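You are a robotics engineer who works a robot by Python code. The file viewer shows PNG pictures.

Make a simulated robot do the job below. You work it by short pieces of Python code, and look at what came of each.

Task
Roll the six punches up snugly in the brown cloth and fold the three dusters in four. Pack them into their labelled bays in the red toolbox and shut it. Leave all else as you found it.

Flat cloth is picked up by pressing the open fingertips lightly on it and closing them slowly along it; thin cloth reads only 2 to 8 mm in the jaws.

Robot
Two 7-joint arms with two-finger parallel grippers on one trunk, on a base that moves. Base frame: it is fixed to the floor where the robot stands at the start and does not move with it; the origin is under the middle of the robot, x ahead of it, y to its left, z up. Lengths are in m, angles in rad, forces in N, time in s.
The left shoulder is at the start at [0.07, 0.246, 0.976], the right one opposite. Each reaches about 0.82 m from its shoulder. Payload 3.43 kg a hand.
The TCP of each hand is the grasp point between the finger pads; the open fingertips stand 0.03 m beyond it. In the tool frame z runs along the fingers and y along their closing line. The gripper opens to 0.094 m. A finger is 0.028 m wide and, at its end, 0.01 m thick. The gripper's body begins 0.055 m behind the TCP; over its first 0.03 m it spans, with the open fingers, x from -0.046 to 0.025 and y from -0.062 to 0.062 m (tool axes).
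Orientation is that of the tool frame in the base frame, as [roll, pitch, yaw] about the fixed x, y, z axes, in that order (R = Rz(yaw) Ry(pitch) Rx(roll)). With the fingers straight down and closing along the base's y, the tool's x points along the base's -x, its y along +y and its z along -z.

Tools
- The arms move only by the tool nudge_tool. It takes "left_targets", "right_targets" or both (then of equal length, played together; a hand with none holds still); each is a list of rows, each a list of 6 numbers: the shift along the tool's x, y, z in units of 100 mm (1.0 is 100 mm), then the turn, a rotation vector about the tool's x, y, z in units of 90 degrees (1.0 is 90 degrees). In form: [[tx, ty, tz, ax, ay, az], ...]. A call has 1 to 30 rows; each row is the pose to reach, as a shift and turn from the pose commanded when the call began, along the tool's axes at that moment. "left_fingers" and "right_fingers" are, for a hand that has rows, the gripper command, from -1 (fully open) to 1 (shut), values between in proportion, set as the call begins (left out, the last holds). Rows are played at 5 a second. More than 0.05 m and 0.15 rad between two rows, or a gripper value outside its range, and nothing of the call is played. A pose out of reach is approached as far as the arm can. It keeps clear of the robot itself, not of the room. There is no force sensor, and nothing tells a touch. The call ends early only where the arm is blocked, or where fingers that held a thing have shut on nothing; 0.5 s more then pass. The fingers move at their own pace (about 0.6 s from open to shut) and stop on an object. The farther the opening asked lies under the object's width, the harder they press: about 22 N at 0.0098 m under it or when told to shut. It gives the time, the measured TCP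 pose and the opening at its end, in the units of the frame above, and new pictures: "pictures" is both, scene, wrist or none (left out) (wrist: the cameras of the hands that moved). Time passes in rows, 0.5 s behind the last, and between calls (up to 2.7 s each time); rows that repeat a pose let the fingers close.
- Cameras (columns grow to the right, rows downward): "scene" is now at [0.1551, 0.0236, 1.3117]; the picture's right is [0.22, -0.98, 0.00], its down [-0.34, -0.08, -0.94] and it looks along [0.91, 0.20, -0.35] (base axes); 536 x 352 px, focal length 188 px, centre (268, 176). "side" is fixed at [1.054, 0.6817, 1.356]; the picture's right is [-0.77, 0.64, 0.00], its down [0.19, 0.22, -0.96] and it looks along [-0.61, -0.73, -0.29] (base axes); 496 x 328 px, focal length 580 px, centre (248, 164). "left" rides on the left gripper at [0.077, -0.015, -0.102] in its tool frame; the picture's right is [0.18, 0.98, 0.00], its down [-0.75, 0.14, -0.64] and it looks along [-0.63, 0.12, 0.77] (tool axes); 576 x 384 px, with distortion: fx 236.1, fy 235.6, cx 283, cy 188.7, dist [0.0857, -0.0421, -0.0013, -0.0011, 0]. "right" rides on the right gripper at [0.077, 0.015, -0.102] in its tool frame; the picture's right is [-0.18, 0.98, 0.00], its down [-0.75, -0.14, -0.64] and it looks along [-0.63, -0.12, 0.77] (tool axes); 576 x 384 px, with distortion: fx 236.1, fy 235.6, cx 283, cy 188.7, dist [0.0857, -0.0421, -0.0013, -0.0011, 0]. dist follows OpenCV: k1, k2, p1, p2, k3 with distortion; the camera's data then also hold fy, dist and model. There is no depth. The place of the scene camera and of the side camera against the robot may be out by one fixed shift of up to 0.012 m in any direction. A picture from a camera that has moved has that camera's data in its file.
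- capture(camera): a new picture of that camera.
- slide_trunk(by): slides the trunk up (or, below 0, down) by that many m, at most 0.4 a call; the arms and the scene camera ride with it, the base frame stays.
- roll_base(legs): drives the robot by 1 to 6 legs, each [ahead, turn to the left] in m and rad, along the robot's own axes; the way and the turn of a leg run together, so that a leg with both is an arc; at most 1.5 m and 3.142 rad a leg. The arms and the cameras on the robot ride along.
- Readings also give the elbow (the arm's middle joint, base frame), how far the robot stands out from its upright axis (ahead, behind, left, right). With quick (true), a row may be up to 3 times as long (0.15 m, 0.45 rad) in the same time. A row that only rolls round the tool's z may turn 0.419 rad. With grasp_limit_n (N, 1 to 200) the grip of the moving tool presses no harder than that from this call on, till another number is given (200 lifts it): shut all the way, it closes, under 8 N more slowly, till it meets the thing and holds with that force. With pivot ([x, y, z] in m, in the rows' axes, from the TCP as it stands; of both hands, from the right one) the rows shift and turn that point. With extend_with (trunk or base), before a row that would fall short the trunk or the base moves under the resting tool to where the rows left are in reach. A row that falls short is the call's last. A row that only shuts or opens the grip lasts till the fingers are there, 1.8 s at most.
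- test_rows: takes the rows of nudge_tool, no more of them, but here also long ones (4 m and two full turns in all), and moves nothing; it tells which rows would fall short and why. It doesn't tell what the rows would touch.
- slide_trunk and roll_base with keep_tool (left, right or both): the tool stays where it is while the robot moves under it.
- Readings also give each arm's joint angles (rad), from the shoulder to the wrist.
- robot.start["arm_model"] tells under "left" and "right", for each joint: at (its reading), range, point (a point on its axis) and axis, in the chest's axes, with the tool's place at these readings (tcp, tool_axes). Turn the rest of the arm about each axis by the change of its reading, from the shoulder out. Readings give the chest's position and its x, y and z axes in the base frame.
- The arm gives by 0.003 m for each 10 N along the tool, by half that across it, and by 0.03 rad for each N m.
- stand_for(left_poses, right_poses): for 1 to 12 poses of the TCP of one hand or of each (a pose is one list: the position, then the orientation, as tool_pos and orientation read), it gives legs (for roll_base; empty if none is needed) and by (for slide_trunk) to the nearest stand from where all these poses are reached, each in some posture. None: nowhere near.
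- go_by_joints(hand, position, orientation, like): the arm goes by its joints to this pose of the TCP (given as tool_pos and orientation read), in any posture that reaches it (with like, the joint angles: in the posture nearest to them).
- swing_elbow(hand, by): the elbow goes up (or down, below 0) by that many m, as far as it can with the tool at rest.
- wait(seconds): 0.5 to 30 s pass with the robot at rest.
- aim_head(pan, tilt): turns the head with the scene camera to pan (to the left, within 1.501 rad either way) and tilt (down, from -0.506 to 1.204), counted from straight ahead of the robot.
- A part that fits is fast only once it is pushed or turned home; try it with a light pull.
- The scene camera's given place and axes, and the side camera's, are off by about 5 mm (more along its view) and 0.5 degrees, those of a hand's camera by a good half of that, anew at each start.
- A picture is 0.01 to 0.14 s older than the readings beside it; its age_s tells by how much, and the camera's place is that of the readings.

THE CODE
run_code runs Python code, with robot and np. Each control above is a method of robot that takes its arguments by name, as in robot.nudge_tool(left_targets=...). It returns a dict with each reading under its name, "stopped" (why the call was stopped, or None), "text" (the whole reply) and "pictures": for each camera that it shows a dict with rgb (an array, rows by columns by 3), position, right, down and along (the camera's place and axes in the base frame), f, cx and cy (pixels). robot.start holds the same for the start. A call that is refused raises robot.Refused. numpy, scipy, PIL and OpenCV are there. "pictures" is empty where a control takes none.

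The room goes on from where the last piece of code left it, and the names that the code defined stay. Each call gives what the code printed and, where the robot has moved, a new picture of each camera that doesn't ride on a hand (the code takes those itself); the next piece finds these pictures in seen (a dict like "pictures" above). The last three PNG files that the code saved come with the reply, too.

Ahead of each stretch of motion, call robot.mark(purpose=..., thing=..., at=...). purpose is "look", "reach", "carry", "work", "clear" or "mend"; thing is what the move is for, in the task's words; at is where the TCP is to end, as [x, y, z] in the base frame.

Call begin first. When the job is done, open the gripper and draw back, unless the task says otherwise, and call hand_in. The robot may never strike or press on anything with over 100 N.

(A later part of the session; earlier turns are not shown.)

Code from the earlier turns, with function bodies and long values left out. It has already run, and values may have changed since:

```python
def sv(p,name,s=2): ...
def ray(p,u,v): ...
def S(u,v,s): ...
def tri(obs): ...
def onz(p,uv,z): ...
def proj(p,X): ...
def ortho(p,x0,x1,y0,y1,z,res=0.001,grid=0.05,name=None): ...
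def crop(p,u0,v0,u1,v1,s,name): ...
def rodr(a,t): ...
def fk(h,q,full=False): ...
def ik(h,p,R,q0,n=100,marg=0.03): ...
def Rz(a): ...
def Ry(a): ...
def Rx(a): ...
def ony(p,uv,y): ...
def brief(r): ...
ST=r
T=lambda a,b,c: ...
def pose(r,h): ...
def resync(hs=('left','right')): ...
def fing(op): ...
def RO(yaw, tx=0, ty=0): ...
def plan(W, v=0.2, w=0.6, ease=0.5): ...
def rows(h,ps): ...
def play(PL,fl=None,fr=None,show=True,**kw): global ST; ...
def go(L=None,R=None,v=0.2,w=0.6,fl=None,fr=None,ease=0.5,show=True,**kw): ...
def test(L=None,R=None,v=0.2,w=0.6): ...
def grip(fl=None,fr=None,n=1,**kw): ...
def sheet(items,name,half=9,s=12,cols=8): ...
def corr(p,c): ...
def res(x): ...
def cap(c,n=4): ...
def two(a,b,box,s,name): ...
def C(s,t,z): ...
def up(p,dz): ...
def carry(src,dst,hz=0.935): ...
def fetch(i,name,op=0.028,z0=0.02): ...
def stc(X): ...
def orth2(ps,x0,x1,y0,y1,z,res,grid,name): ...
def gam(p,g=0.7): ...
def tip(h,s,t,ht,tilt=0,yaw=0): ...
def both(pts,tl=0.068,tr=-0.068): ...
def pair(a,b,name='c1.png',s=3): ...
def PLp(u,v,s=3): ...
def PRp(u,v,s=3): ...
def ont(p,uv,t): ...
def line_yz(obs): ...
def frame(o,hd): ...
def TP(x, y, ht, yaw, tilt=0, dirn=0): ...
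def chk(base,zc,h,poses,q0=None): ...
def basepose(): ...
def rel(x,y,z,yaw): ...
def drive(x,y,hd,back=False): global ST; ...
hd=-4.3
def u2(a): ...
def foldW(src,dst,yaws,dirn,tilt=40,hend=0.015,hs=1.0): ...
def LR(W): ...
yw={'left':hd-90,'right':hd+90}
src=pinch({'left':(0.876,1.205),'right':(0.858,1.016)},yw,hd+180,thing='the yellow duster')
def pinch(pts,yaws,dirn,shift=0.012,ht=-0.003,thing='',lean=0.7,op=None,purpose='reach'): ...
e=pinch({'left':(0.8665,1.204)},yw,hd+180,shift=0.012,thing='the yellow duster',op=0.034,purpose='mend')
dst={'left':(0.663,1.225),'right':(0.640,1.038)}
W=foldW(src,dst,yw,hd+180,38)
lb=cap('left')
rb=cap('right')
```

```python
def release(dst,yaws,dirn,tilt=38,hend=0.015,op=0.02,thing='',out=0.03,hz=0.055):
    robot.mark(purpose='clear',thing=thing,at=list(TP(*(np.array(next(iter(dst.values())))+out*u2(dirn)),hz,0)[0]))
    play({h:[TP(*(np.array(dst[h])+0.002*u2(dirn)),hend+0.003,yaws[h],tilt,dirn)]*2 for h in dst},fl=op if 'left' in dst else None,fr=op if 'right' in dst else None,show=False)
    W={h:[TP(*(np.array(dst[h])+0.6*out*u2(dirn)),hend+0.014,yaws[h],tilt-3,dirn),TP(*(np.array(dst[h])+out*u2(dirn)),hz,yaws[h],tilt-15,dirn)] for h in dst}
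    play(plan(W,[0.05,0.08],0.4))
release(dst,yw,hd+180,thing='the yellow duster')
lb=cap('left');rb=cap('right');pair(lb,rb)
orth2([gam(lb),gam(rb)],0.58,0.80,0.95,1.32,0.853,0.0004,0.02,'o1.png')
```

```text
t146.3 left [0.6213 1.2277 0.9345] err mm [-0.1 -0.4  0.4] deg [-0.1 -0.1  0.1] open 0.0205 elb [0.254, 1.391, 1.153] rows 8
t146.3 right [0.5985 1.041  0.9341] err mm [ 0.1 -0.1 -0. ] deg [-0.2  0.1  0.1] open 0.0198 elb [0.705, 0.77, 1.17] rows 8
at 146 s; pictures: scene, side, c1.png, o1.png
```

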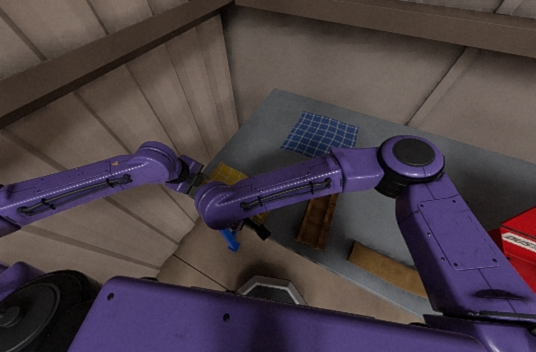

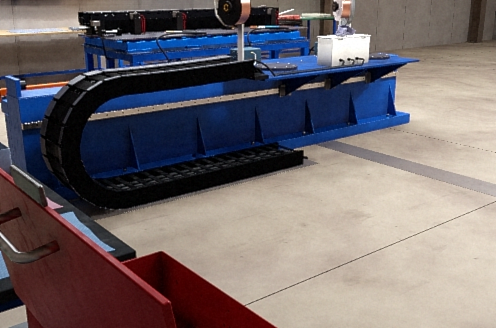

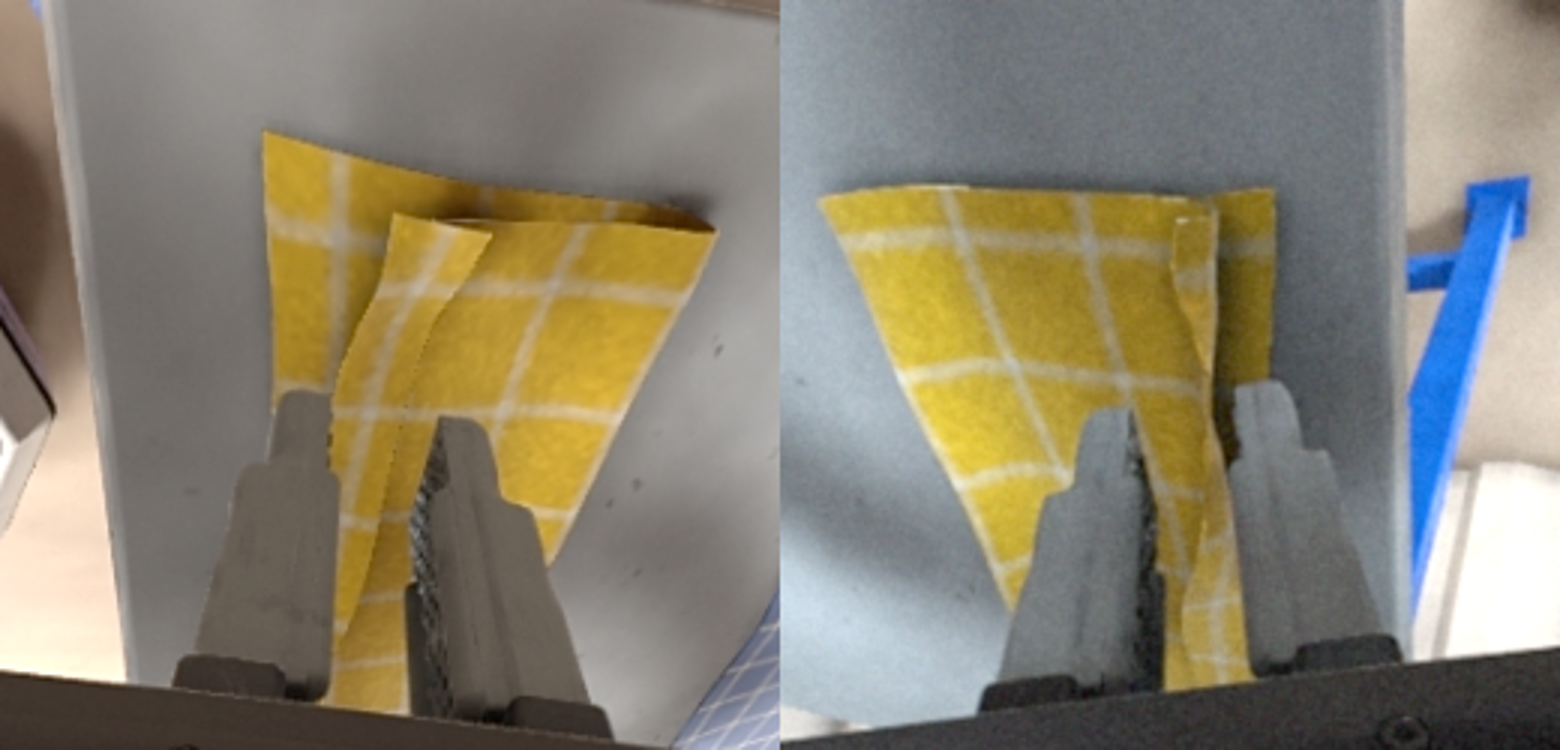

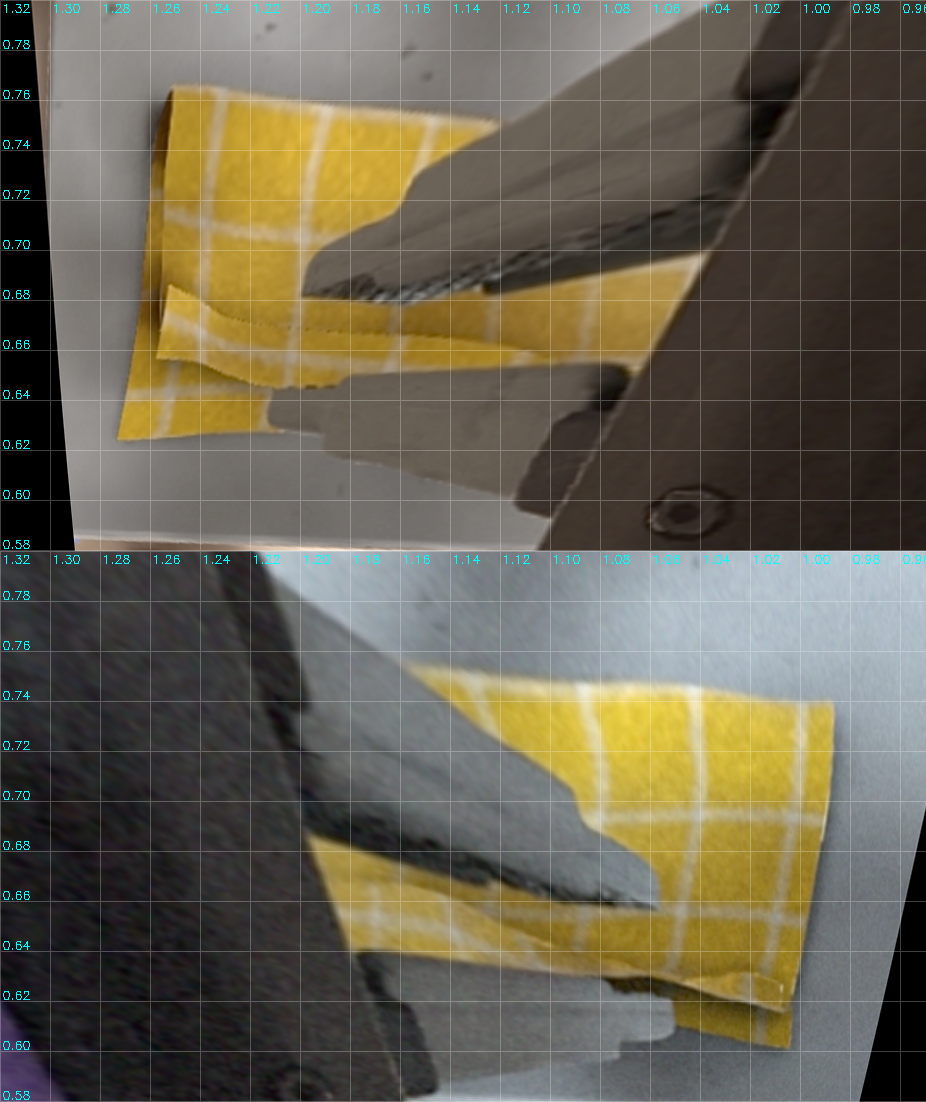

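```python
d=hd+180
L=[TP(0.68,1.232,0.045,yw['left'],8,d),TP(0.697,1.233,0.012,yw['left']),TP(0.682,1.234,0.005,yw['left']),TP(0.645,1.237,0.003,yw['left']),TP(0.622,1.239,0.0035,yw['left']),TP(0.612,1.24,0.03,yw['left'])]
Rr=[TP(0.65,1.034,0.045,yw['right'],8,d),TP(0.668,1.031,0.012,yw['right']),TP(0.655,1.032,0.005,yw['right']),TP(0.622,1.034,0.003,yw['right']),TP(0.602,1.036,0.0035,yw['right']),TP(0.592,1.036,0.03,yw['right'])]
test(L=L,R=Rr)
robot.mark(purpose='work',thing='smooth the hem of the yellow duster',at=list(L[-1][0]))
go(L=L,R=Rr,v=[0.12,0.08,0.05,0.05,0.05,0.07],fl=0.004,fr=0.004)
lb=cap('left');rb=cap('right');pair(lb,rb)
orth2([gam(lb),gam(rb)],0.58,0.80,0.95,1.32,0.853,0.0004,0.02,'o1.png')
```

```text
9 rows: every row is in reach
t150.4 left [0.6124 1.2397 0.9118] err mm [ 0.4 -0.3  0.3] deg [0.1 0.  0. ] open 0.0038 elb [0.317, 1.394, 1.146] rows 18
t150.4 right [0.5919 1.0359 0.9113] err mm [-0.1 -0.1 -0.2] deg [0.1 0.3 0.2] open 0.0038 elb [0.719, 0.725, 1.111] rows 18
at 150 s; pictures: scene, side, c1.png, o1.png
```

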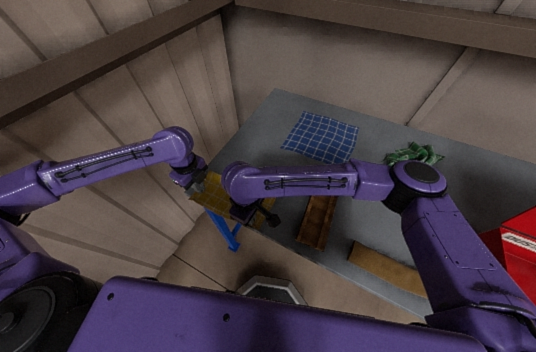

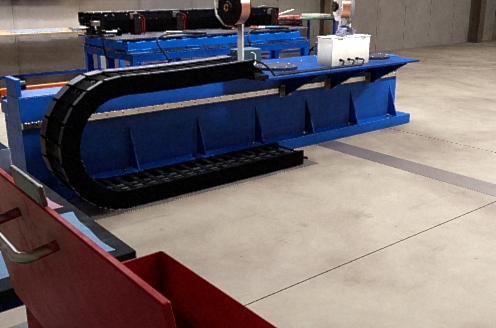

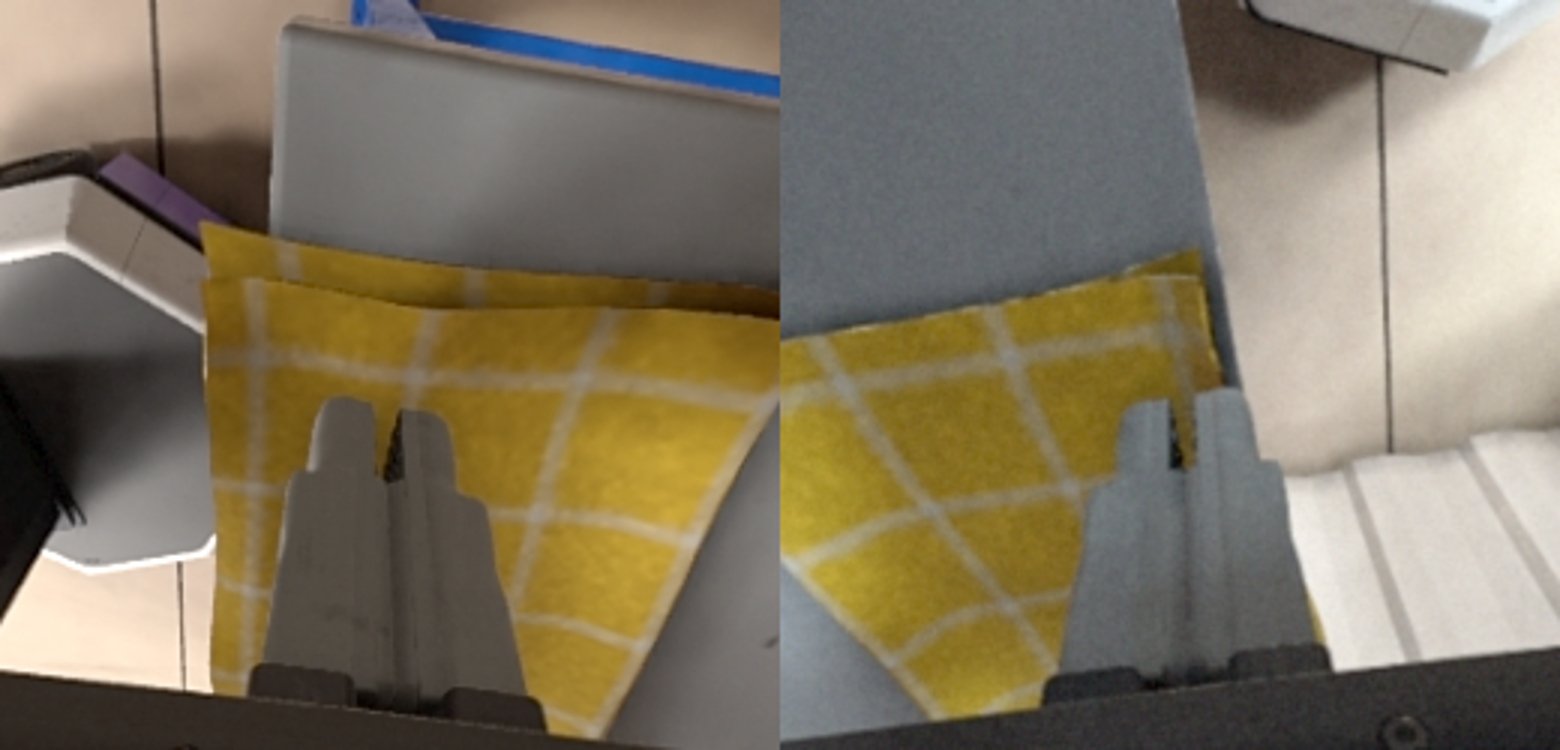

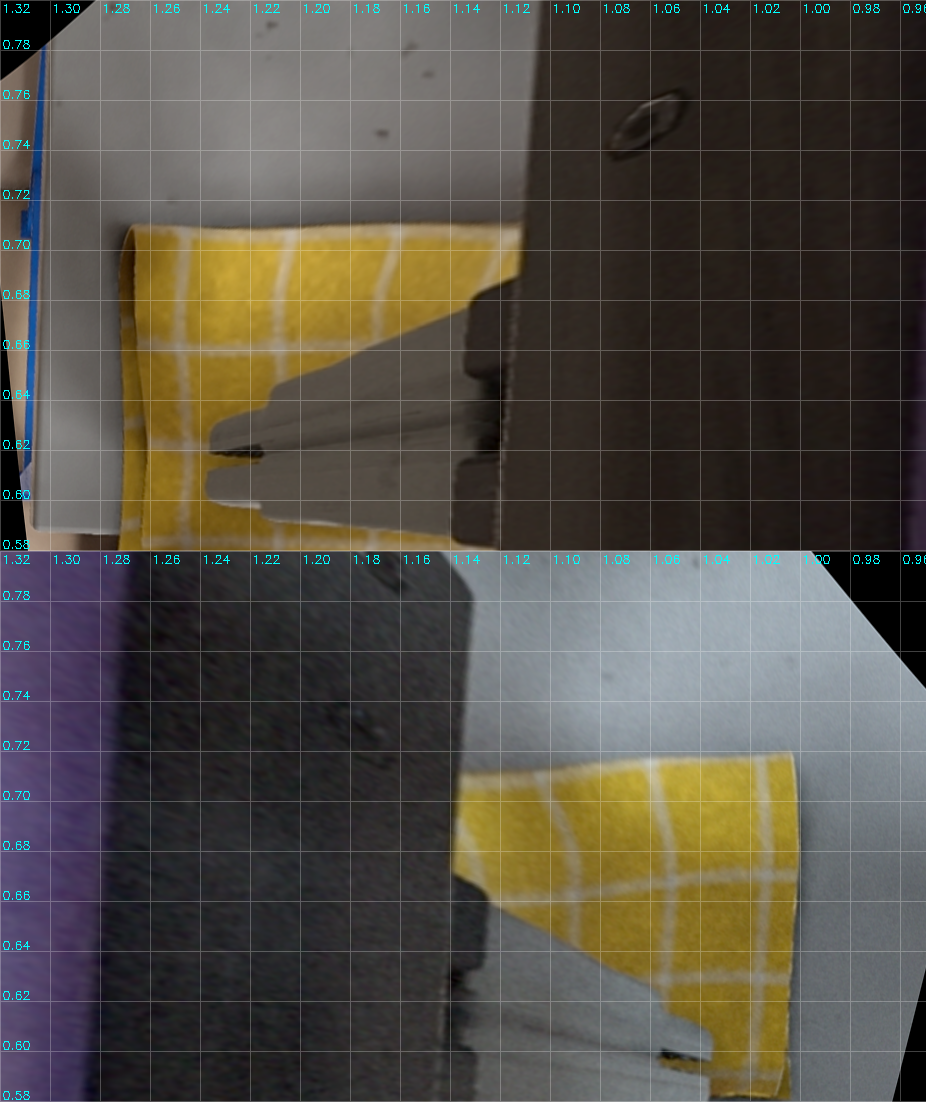

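```python
L=[TP(0.635,1.19,0.06,-45),TP(0.645,1.136,0.04,2)];Rr=[TP(0.66,0.94,0.09,hd+90),TP(0.72,0.84,0.12,hd+85)]
test(L=L,R=Rr)
robot.mark(purpose='reach',thing='the yellow duster',at=list(TP(0.645,1.136,0,0)[0]))
go(L=L,R=Rr,v=0.18,w=0.7,fl=0.038,fr=0.06)
lb=cap('left');rb=cap('right');sb=cap('scene',8)
orth2([gam(lb),gam(rb),gam(sb)],0.55,0.75,0.95,1.32,0.854,0.0005,0.02,'o1.png');sv(gam(lb),'left.png')
```

```text
17 rows: every row is in reach
t153.7 left [0.6452 1.1364 0.9213] err mm [ 0.2  0.4 -0.2] deg [-0.1 -0.  -0. ] open 0.0378 elb [0.411, 1.373, 1.156] rows 15
t153.7 right [0.7193 0.8396 1.0012] err mm [-0.7 -0.4 -0.3] deg [ 0.3 -0.1  0.4] open 0.0598 elb [0.708, 0.504, 1.161] rows 15
at 154 s; pictures: scene, side, o1.png, left.png
```

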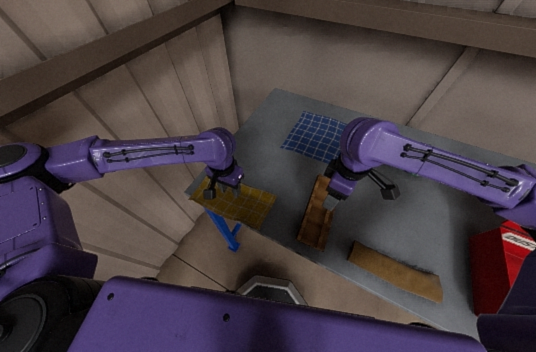

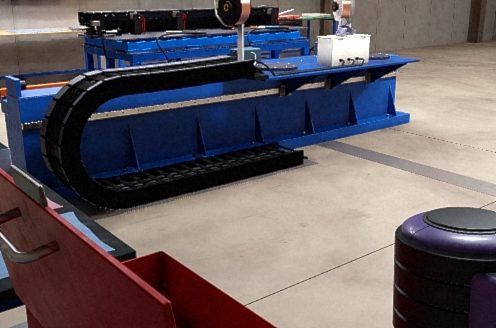

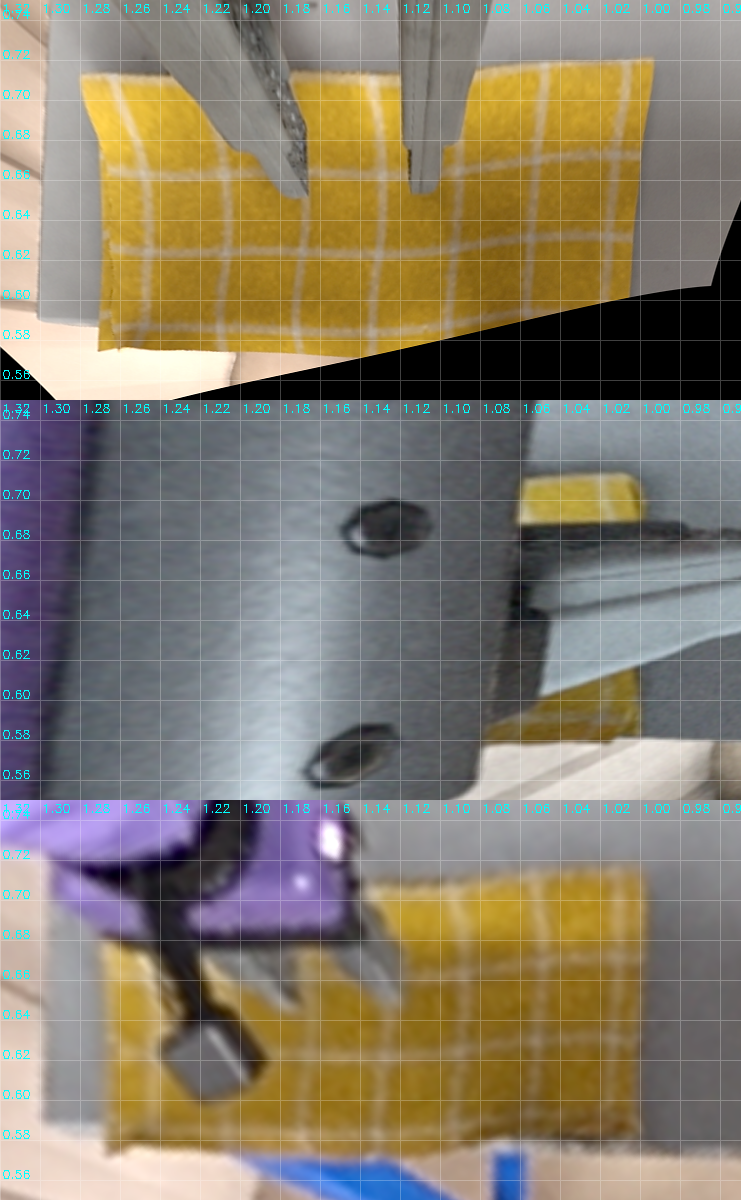

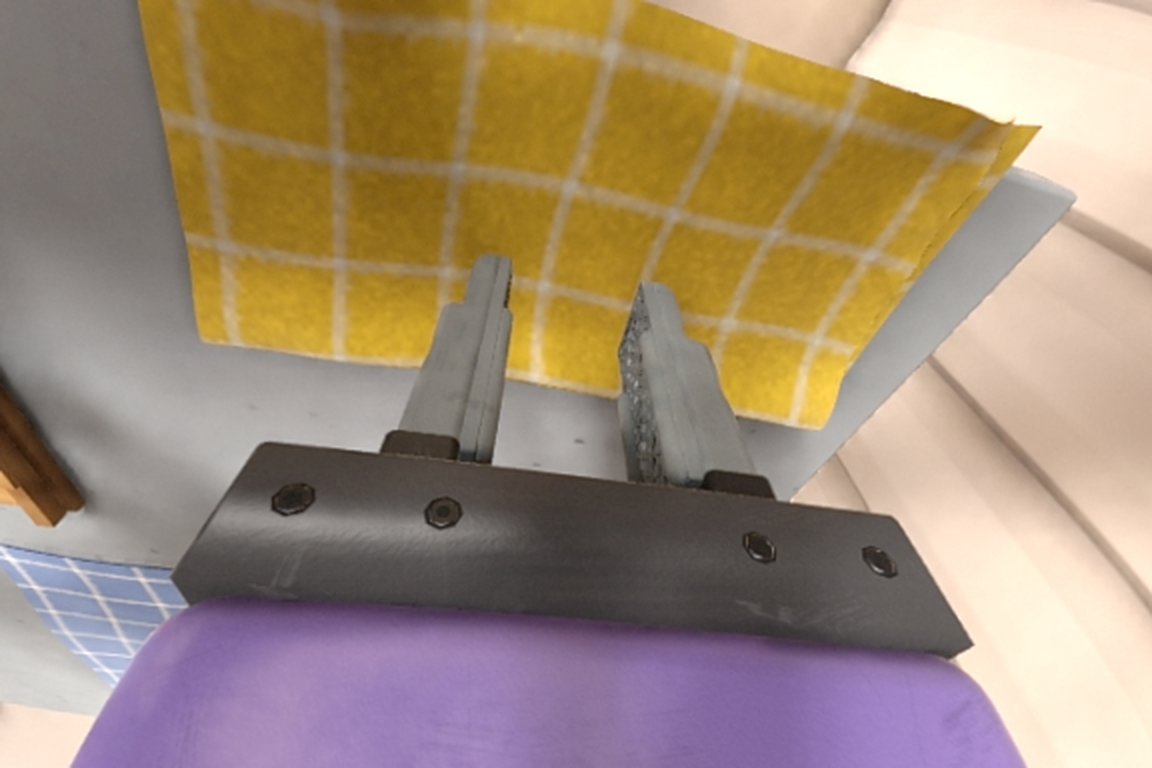

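```python
e=pinch({'left':(0.643,1.137)},{'left':0},0,shift=0,ht=-0.001,lean=0,thing='the yellow duster')
la=cap('left')
play({'left':[TP(0.643,1.137,0.0005,0)]*2},fl=0,grasp_limit_n=15)
lb=cap('left');two(gam(la),gam(lb),(160,0,420,250),3,'c1.png')
```

```text
t155.1 left [0.6432 1.1366 0.8821] err mm [ 0.2 -0.4  1.6] deg [-0.2  0.  -0. ] open 0.0378 elb [0.413, 1.371, 1.142] rows 6
t158.7 left [0.6433 1.1368 0.882 ] err mm [ 0.3 -0.2  1.5] deg [-0.1  0.1 -0.2] open 0.0026 elb [0.412, 1.371, 1.139] rows 5
t159.2 left [0.6433 1.1368 0.8822] err mm [ 0.3 -0.2  0.2] deg [-0.1  0.1 -0.2] open 0.0022 elb [0.412, 1.371, 1.139] rows 2
at 159 s; pictures: scene, side, c1.png
```

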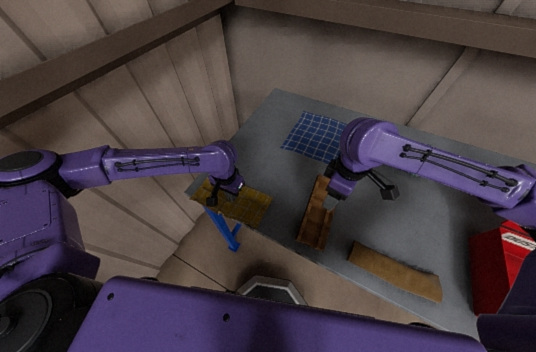

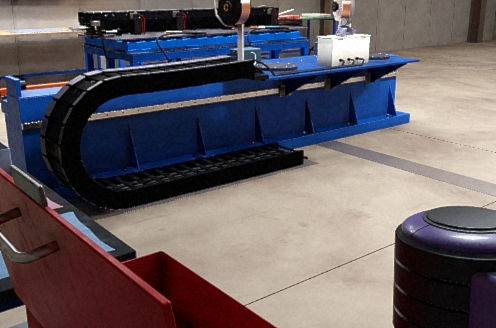

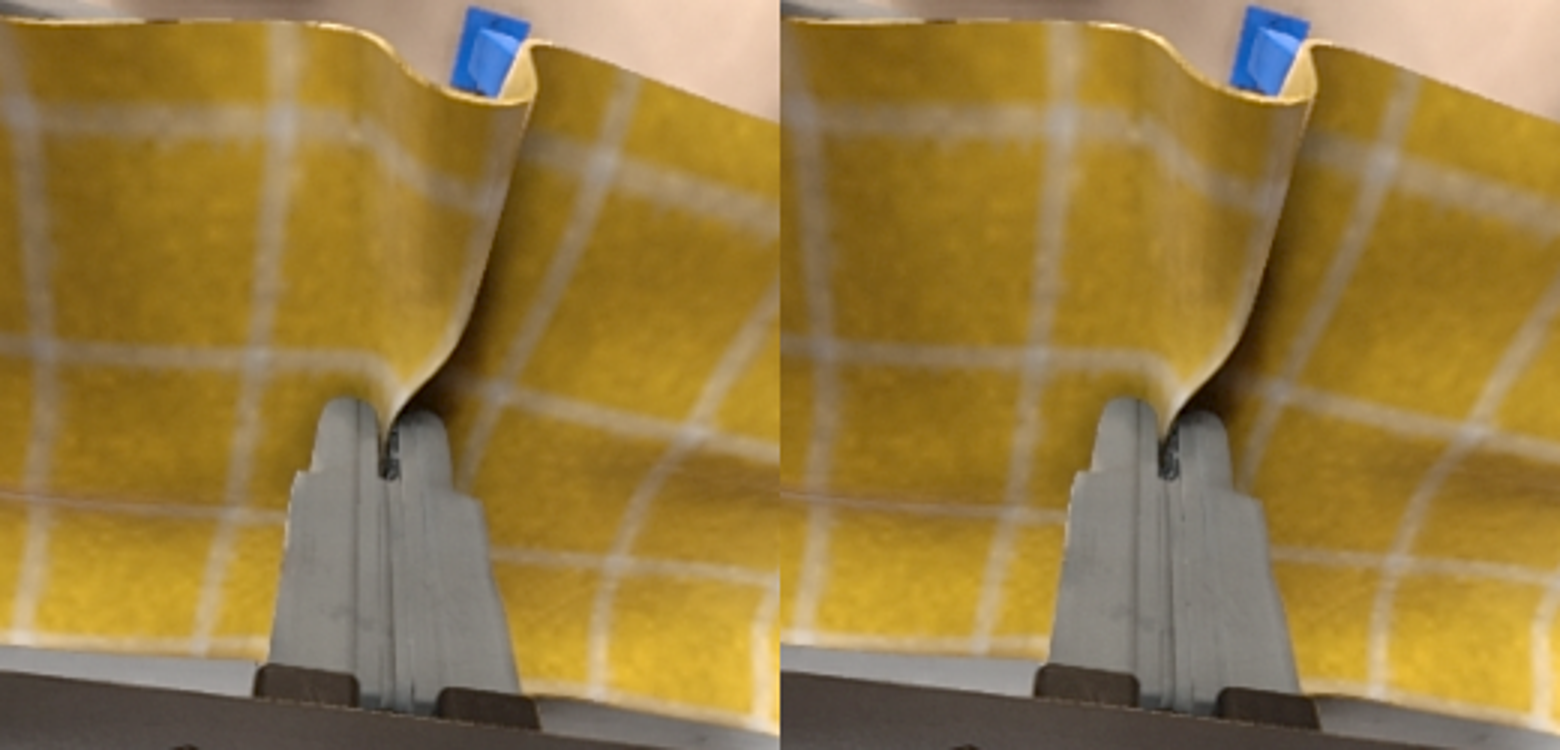

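```python
robot.mark(purpose='work',thing='fold the yellow duster in four',at=list(TP(0.76,1.15,0.145,0)[0]))
go(L=[TP(0.648,1.137,0.04,0),TP(0.70,1.14,0.11,0),TP(0.765,1.15,0.145,0)],v=[0.06,0.1,0.1])
lb=cap('left');rb=cap('right');sb=cap('scene',8)
sv(gam(lb),'left.png');sv(gam(rb),'right.png');crop(gam(sb),170,110,330,240,7,'c1.png')
```

```text
t162.4 left [0.7652 1.1502 1.0269] err mm [0.2 0.2 0.4] deg [-0.1  0.1 -0.2] open 0.0022 elb [0.481, 1.328, 1.2] rows 14
at 163 s; pictures: scene, side, left.png, right.png, c1.png
```

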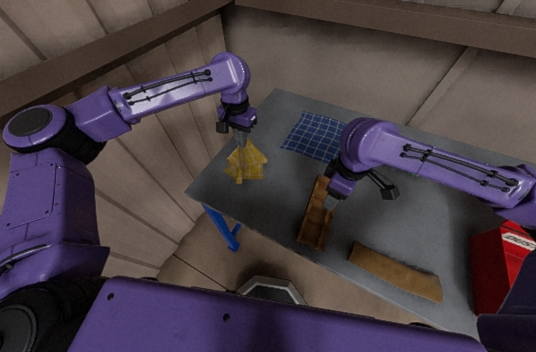

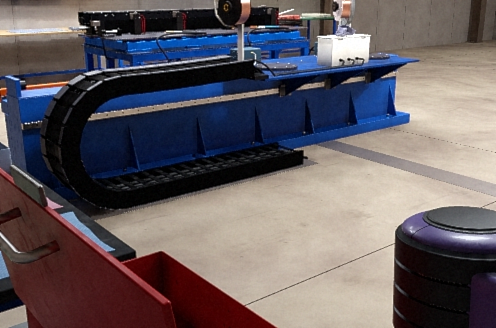

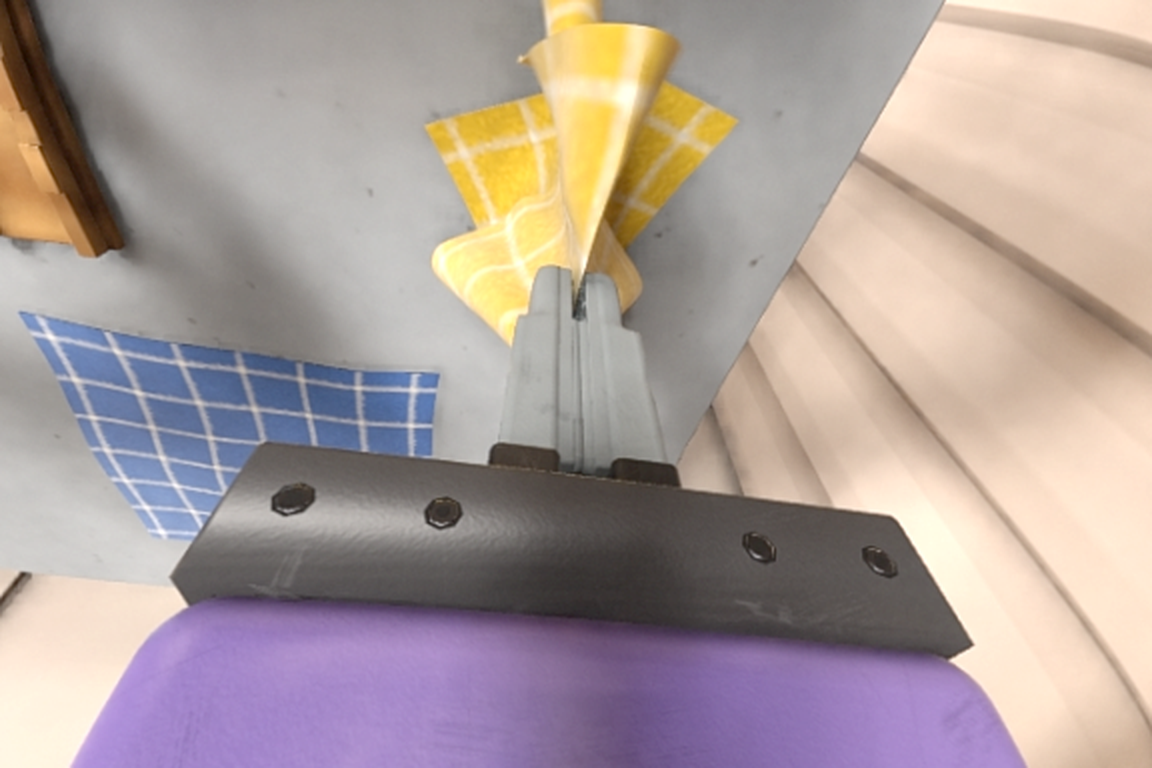

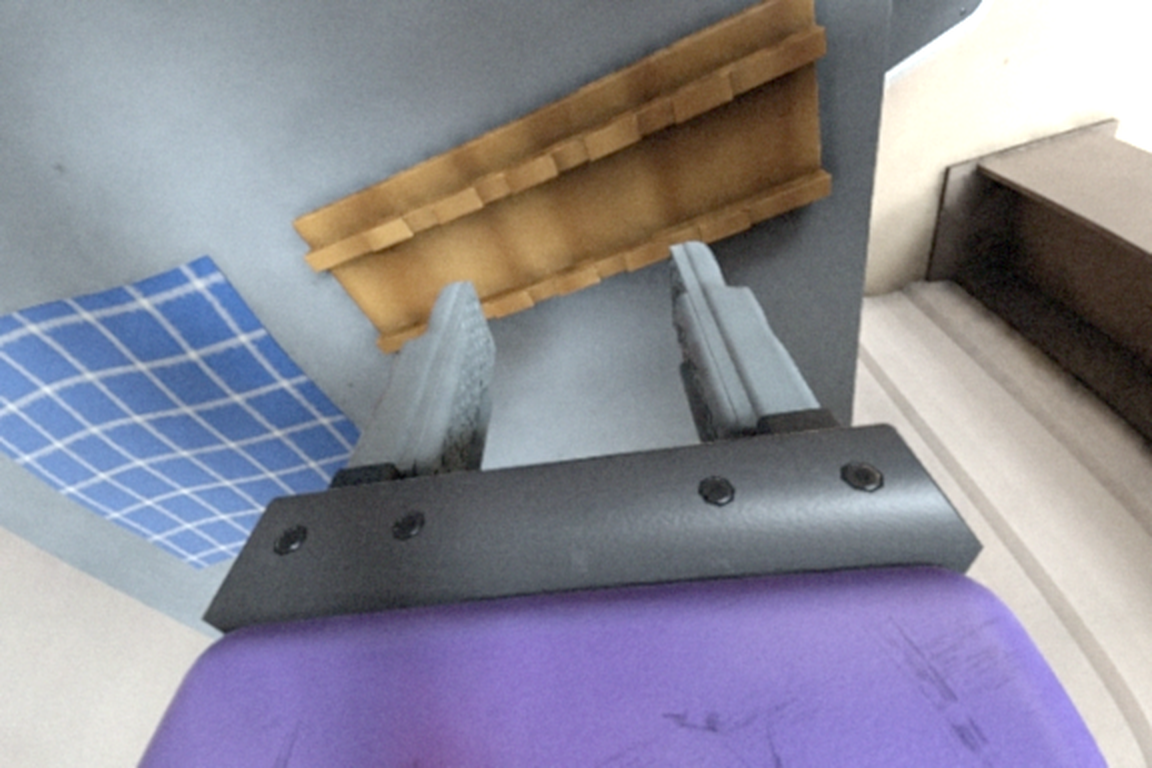

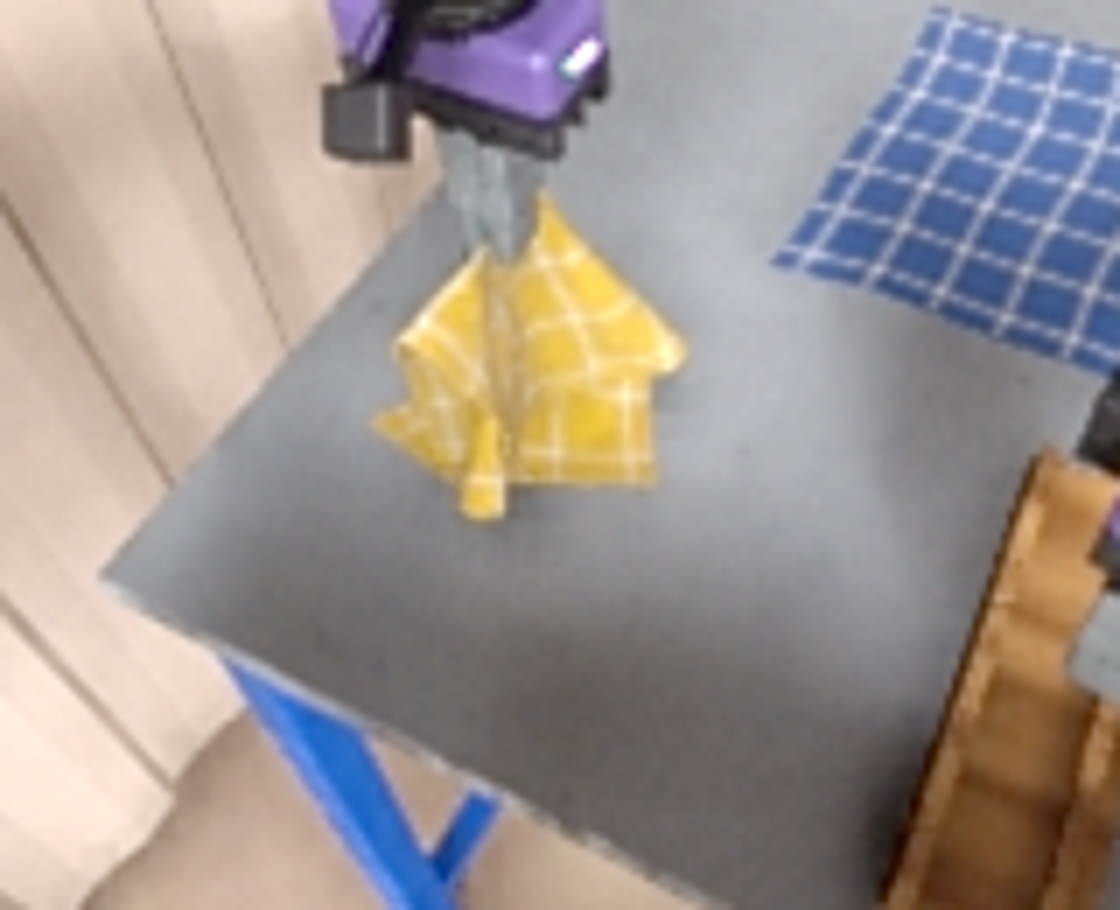

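```python
print([onz(lb,S(*uv,2),0.852).round(3) for uv in [(425,125),(738,120)]])
L=[TP(0.80,1.145,0.10,0),TP(0.835,1.14,0.04,0)]
test(L=L)
robot.mark(purpose='mend',thing='the yellow duster',at=list(L[-1][0]))
go(L=L,v=0.1)
grip(fl=0.03,show=False)
L=[TP(0.83,1.15,0.075,-5),TP(0.76,1.19,0.11,-45),TP(0.71,1.22,0.10,-80)];Rr=[TP(0.715,0.88,0.12,85),TP(0.71,0.95,0.11,85),TP(0.70,1.02,0.10,85)]
test(L=L,R=Rr)
go(L=L,R=Rr,v=0.16,w=0.7,fr=0.03)
lb=cap('left');rb=cap('right');sb=cap('scene',8)
orth2([gam(lb),gam(rb)],0.62,0.92,0.95,1.32,0.852,0.0005,0.02,'o1.png');sv(gam(lb),'left.png');sv(gam(rb),'right.png')
```

```text
[array([0.761, 1.074, 0.852]), array([0.73 , 1.232, 0.852])]
6 rows: every row is in reach
t165.0 left [0.8353 1.1399 0.9212] err mm [ 0.3 -0.1 -0.3] deg [-0.1  0.1 -0.2] open 0.0022 elb [0.532, 1.279, 1.145] rows 9
15 rows: every row is in reach
t168.9 left [0.71   1.2197 0.9813] err mm [-0.  -0.3 -0.2] deg [-0.1 -0.2 -0.1] open 0.0304 elb [0.411, 1.372, 1.144] rows 14
t168.9 right [0.6993 1.0196 0.9814] err mm [-0.7 -0.4 -0.1] deg [0. 0. 0.] open 0.0294 elb [0.734, 0.686, 1.151] rows 14
at 169 s; pictures: scene, side, o1.png, left.png, right.png
```

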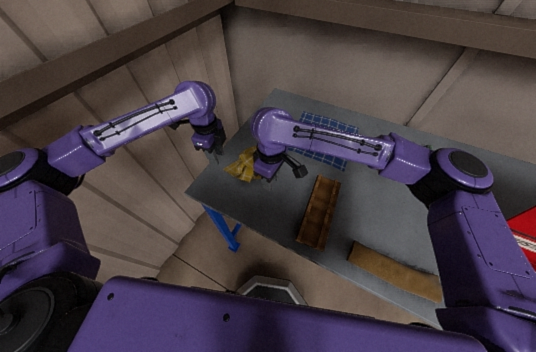

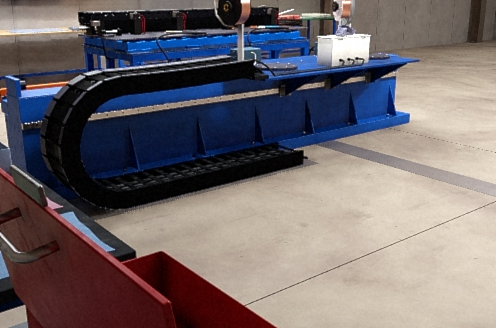

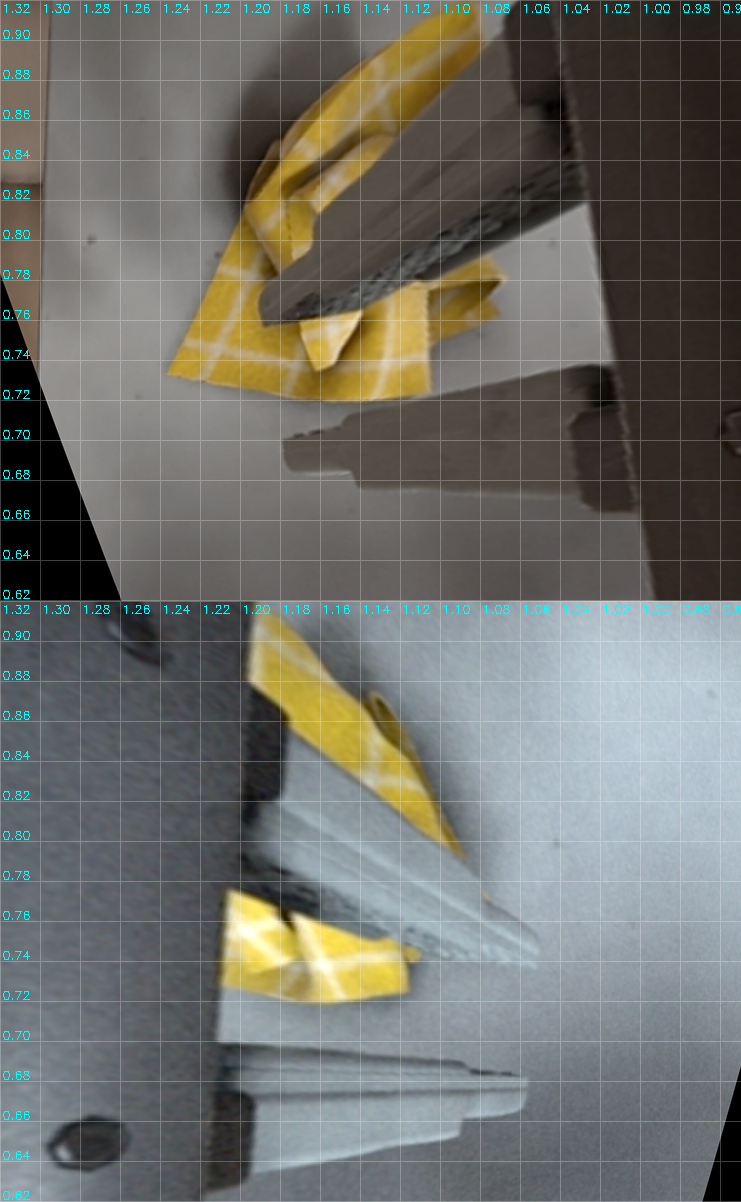

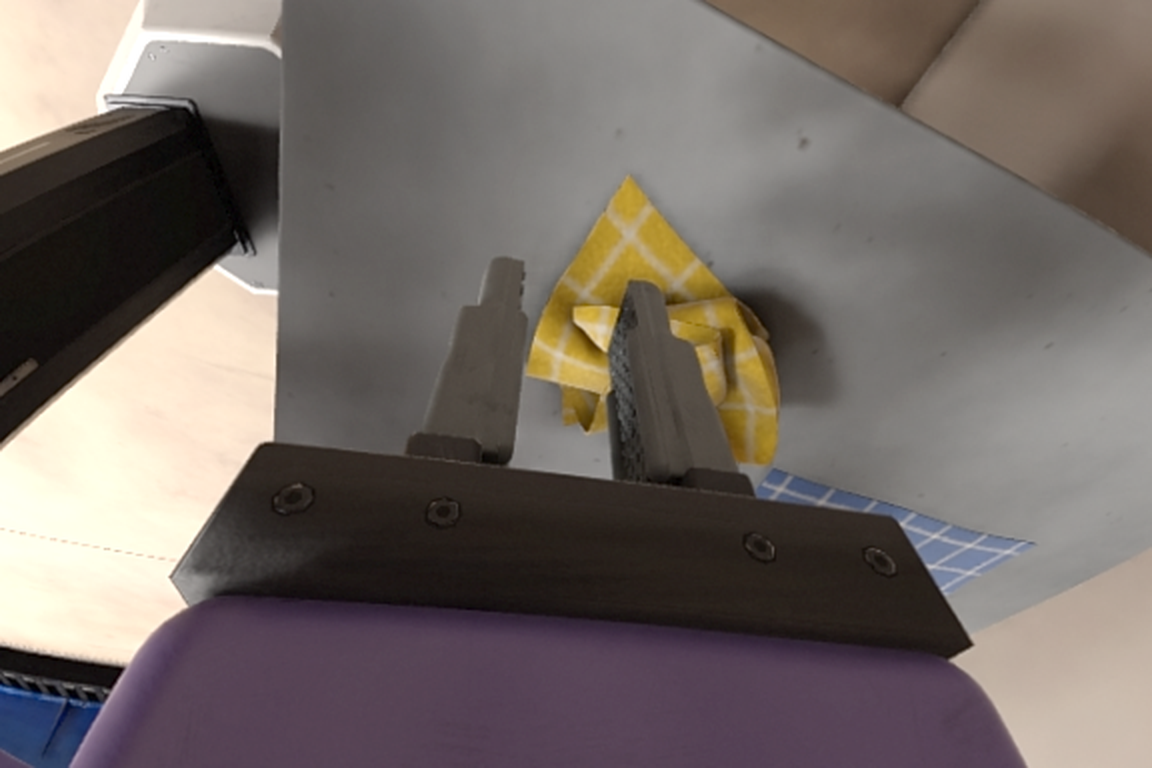

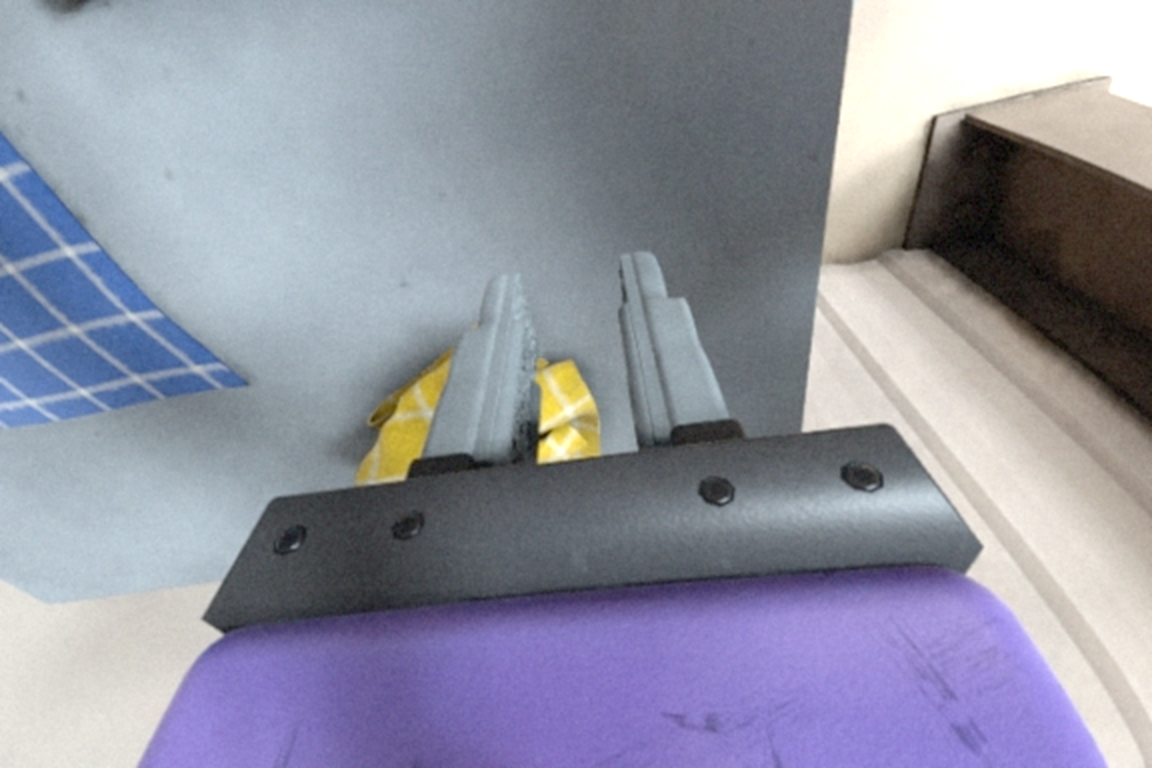

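```python
L=[TP(0.748,1.213,0.06,-97)];Rr=[TP(0.765,1.06,0.06,88)]
test(L=L,R=Rr)
robot.mark(purpose='mend',thing='the corners of the yellow duster',at=list(L[-1][0]))
go(L=L,R=Rr,v=0.12,w=0.6,fr=0.06,fl=0.032)
lb=cap('left');rb=cap('right',8)
orth2([gam(lb),gam(rb)],0.70,0.90,1.02,1.28,0.852,0.0003,0.02,'o1.png');pair(lb,rb)
```

```text
5 rows: every row is in reach
t170.7 left [0.7479 1.2131 0.9414] err mm [-0.1  0.1 -0.1] deg [ 0.2 -0.1 -0.2] open 0.0304 elb [0.443, 1.353, 1.118] rows 7
t170.7 right [0.7646 1.0599 0.9414] err mm [-0.4 -0.1 -0.1] deg [-0.3  0.2 -0.3] open 0.0595 elb [0.72, 0.728, 1.124] rows 7
at 171 s; pictures: scene, side, o1.png, c1.png
```

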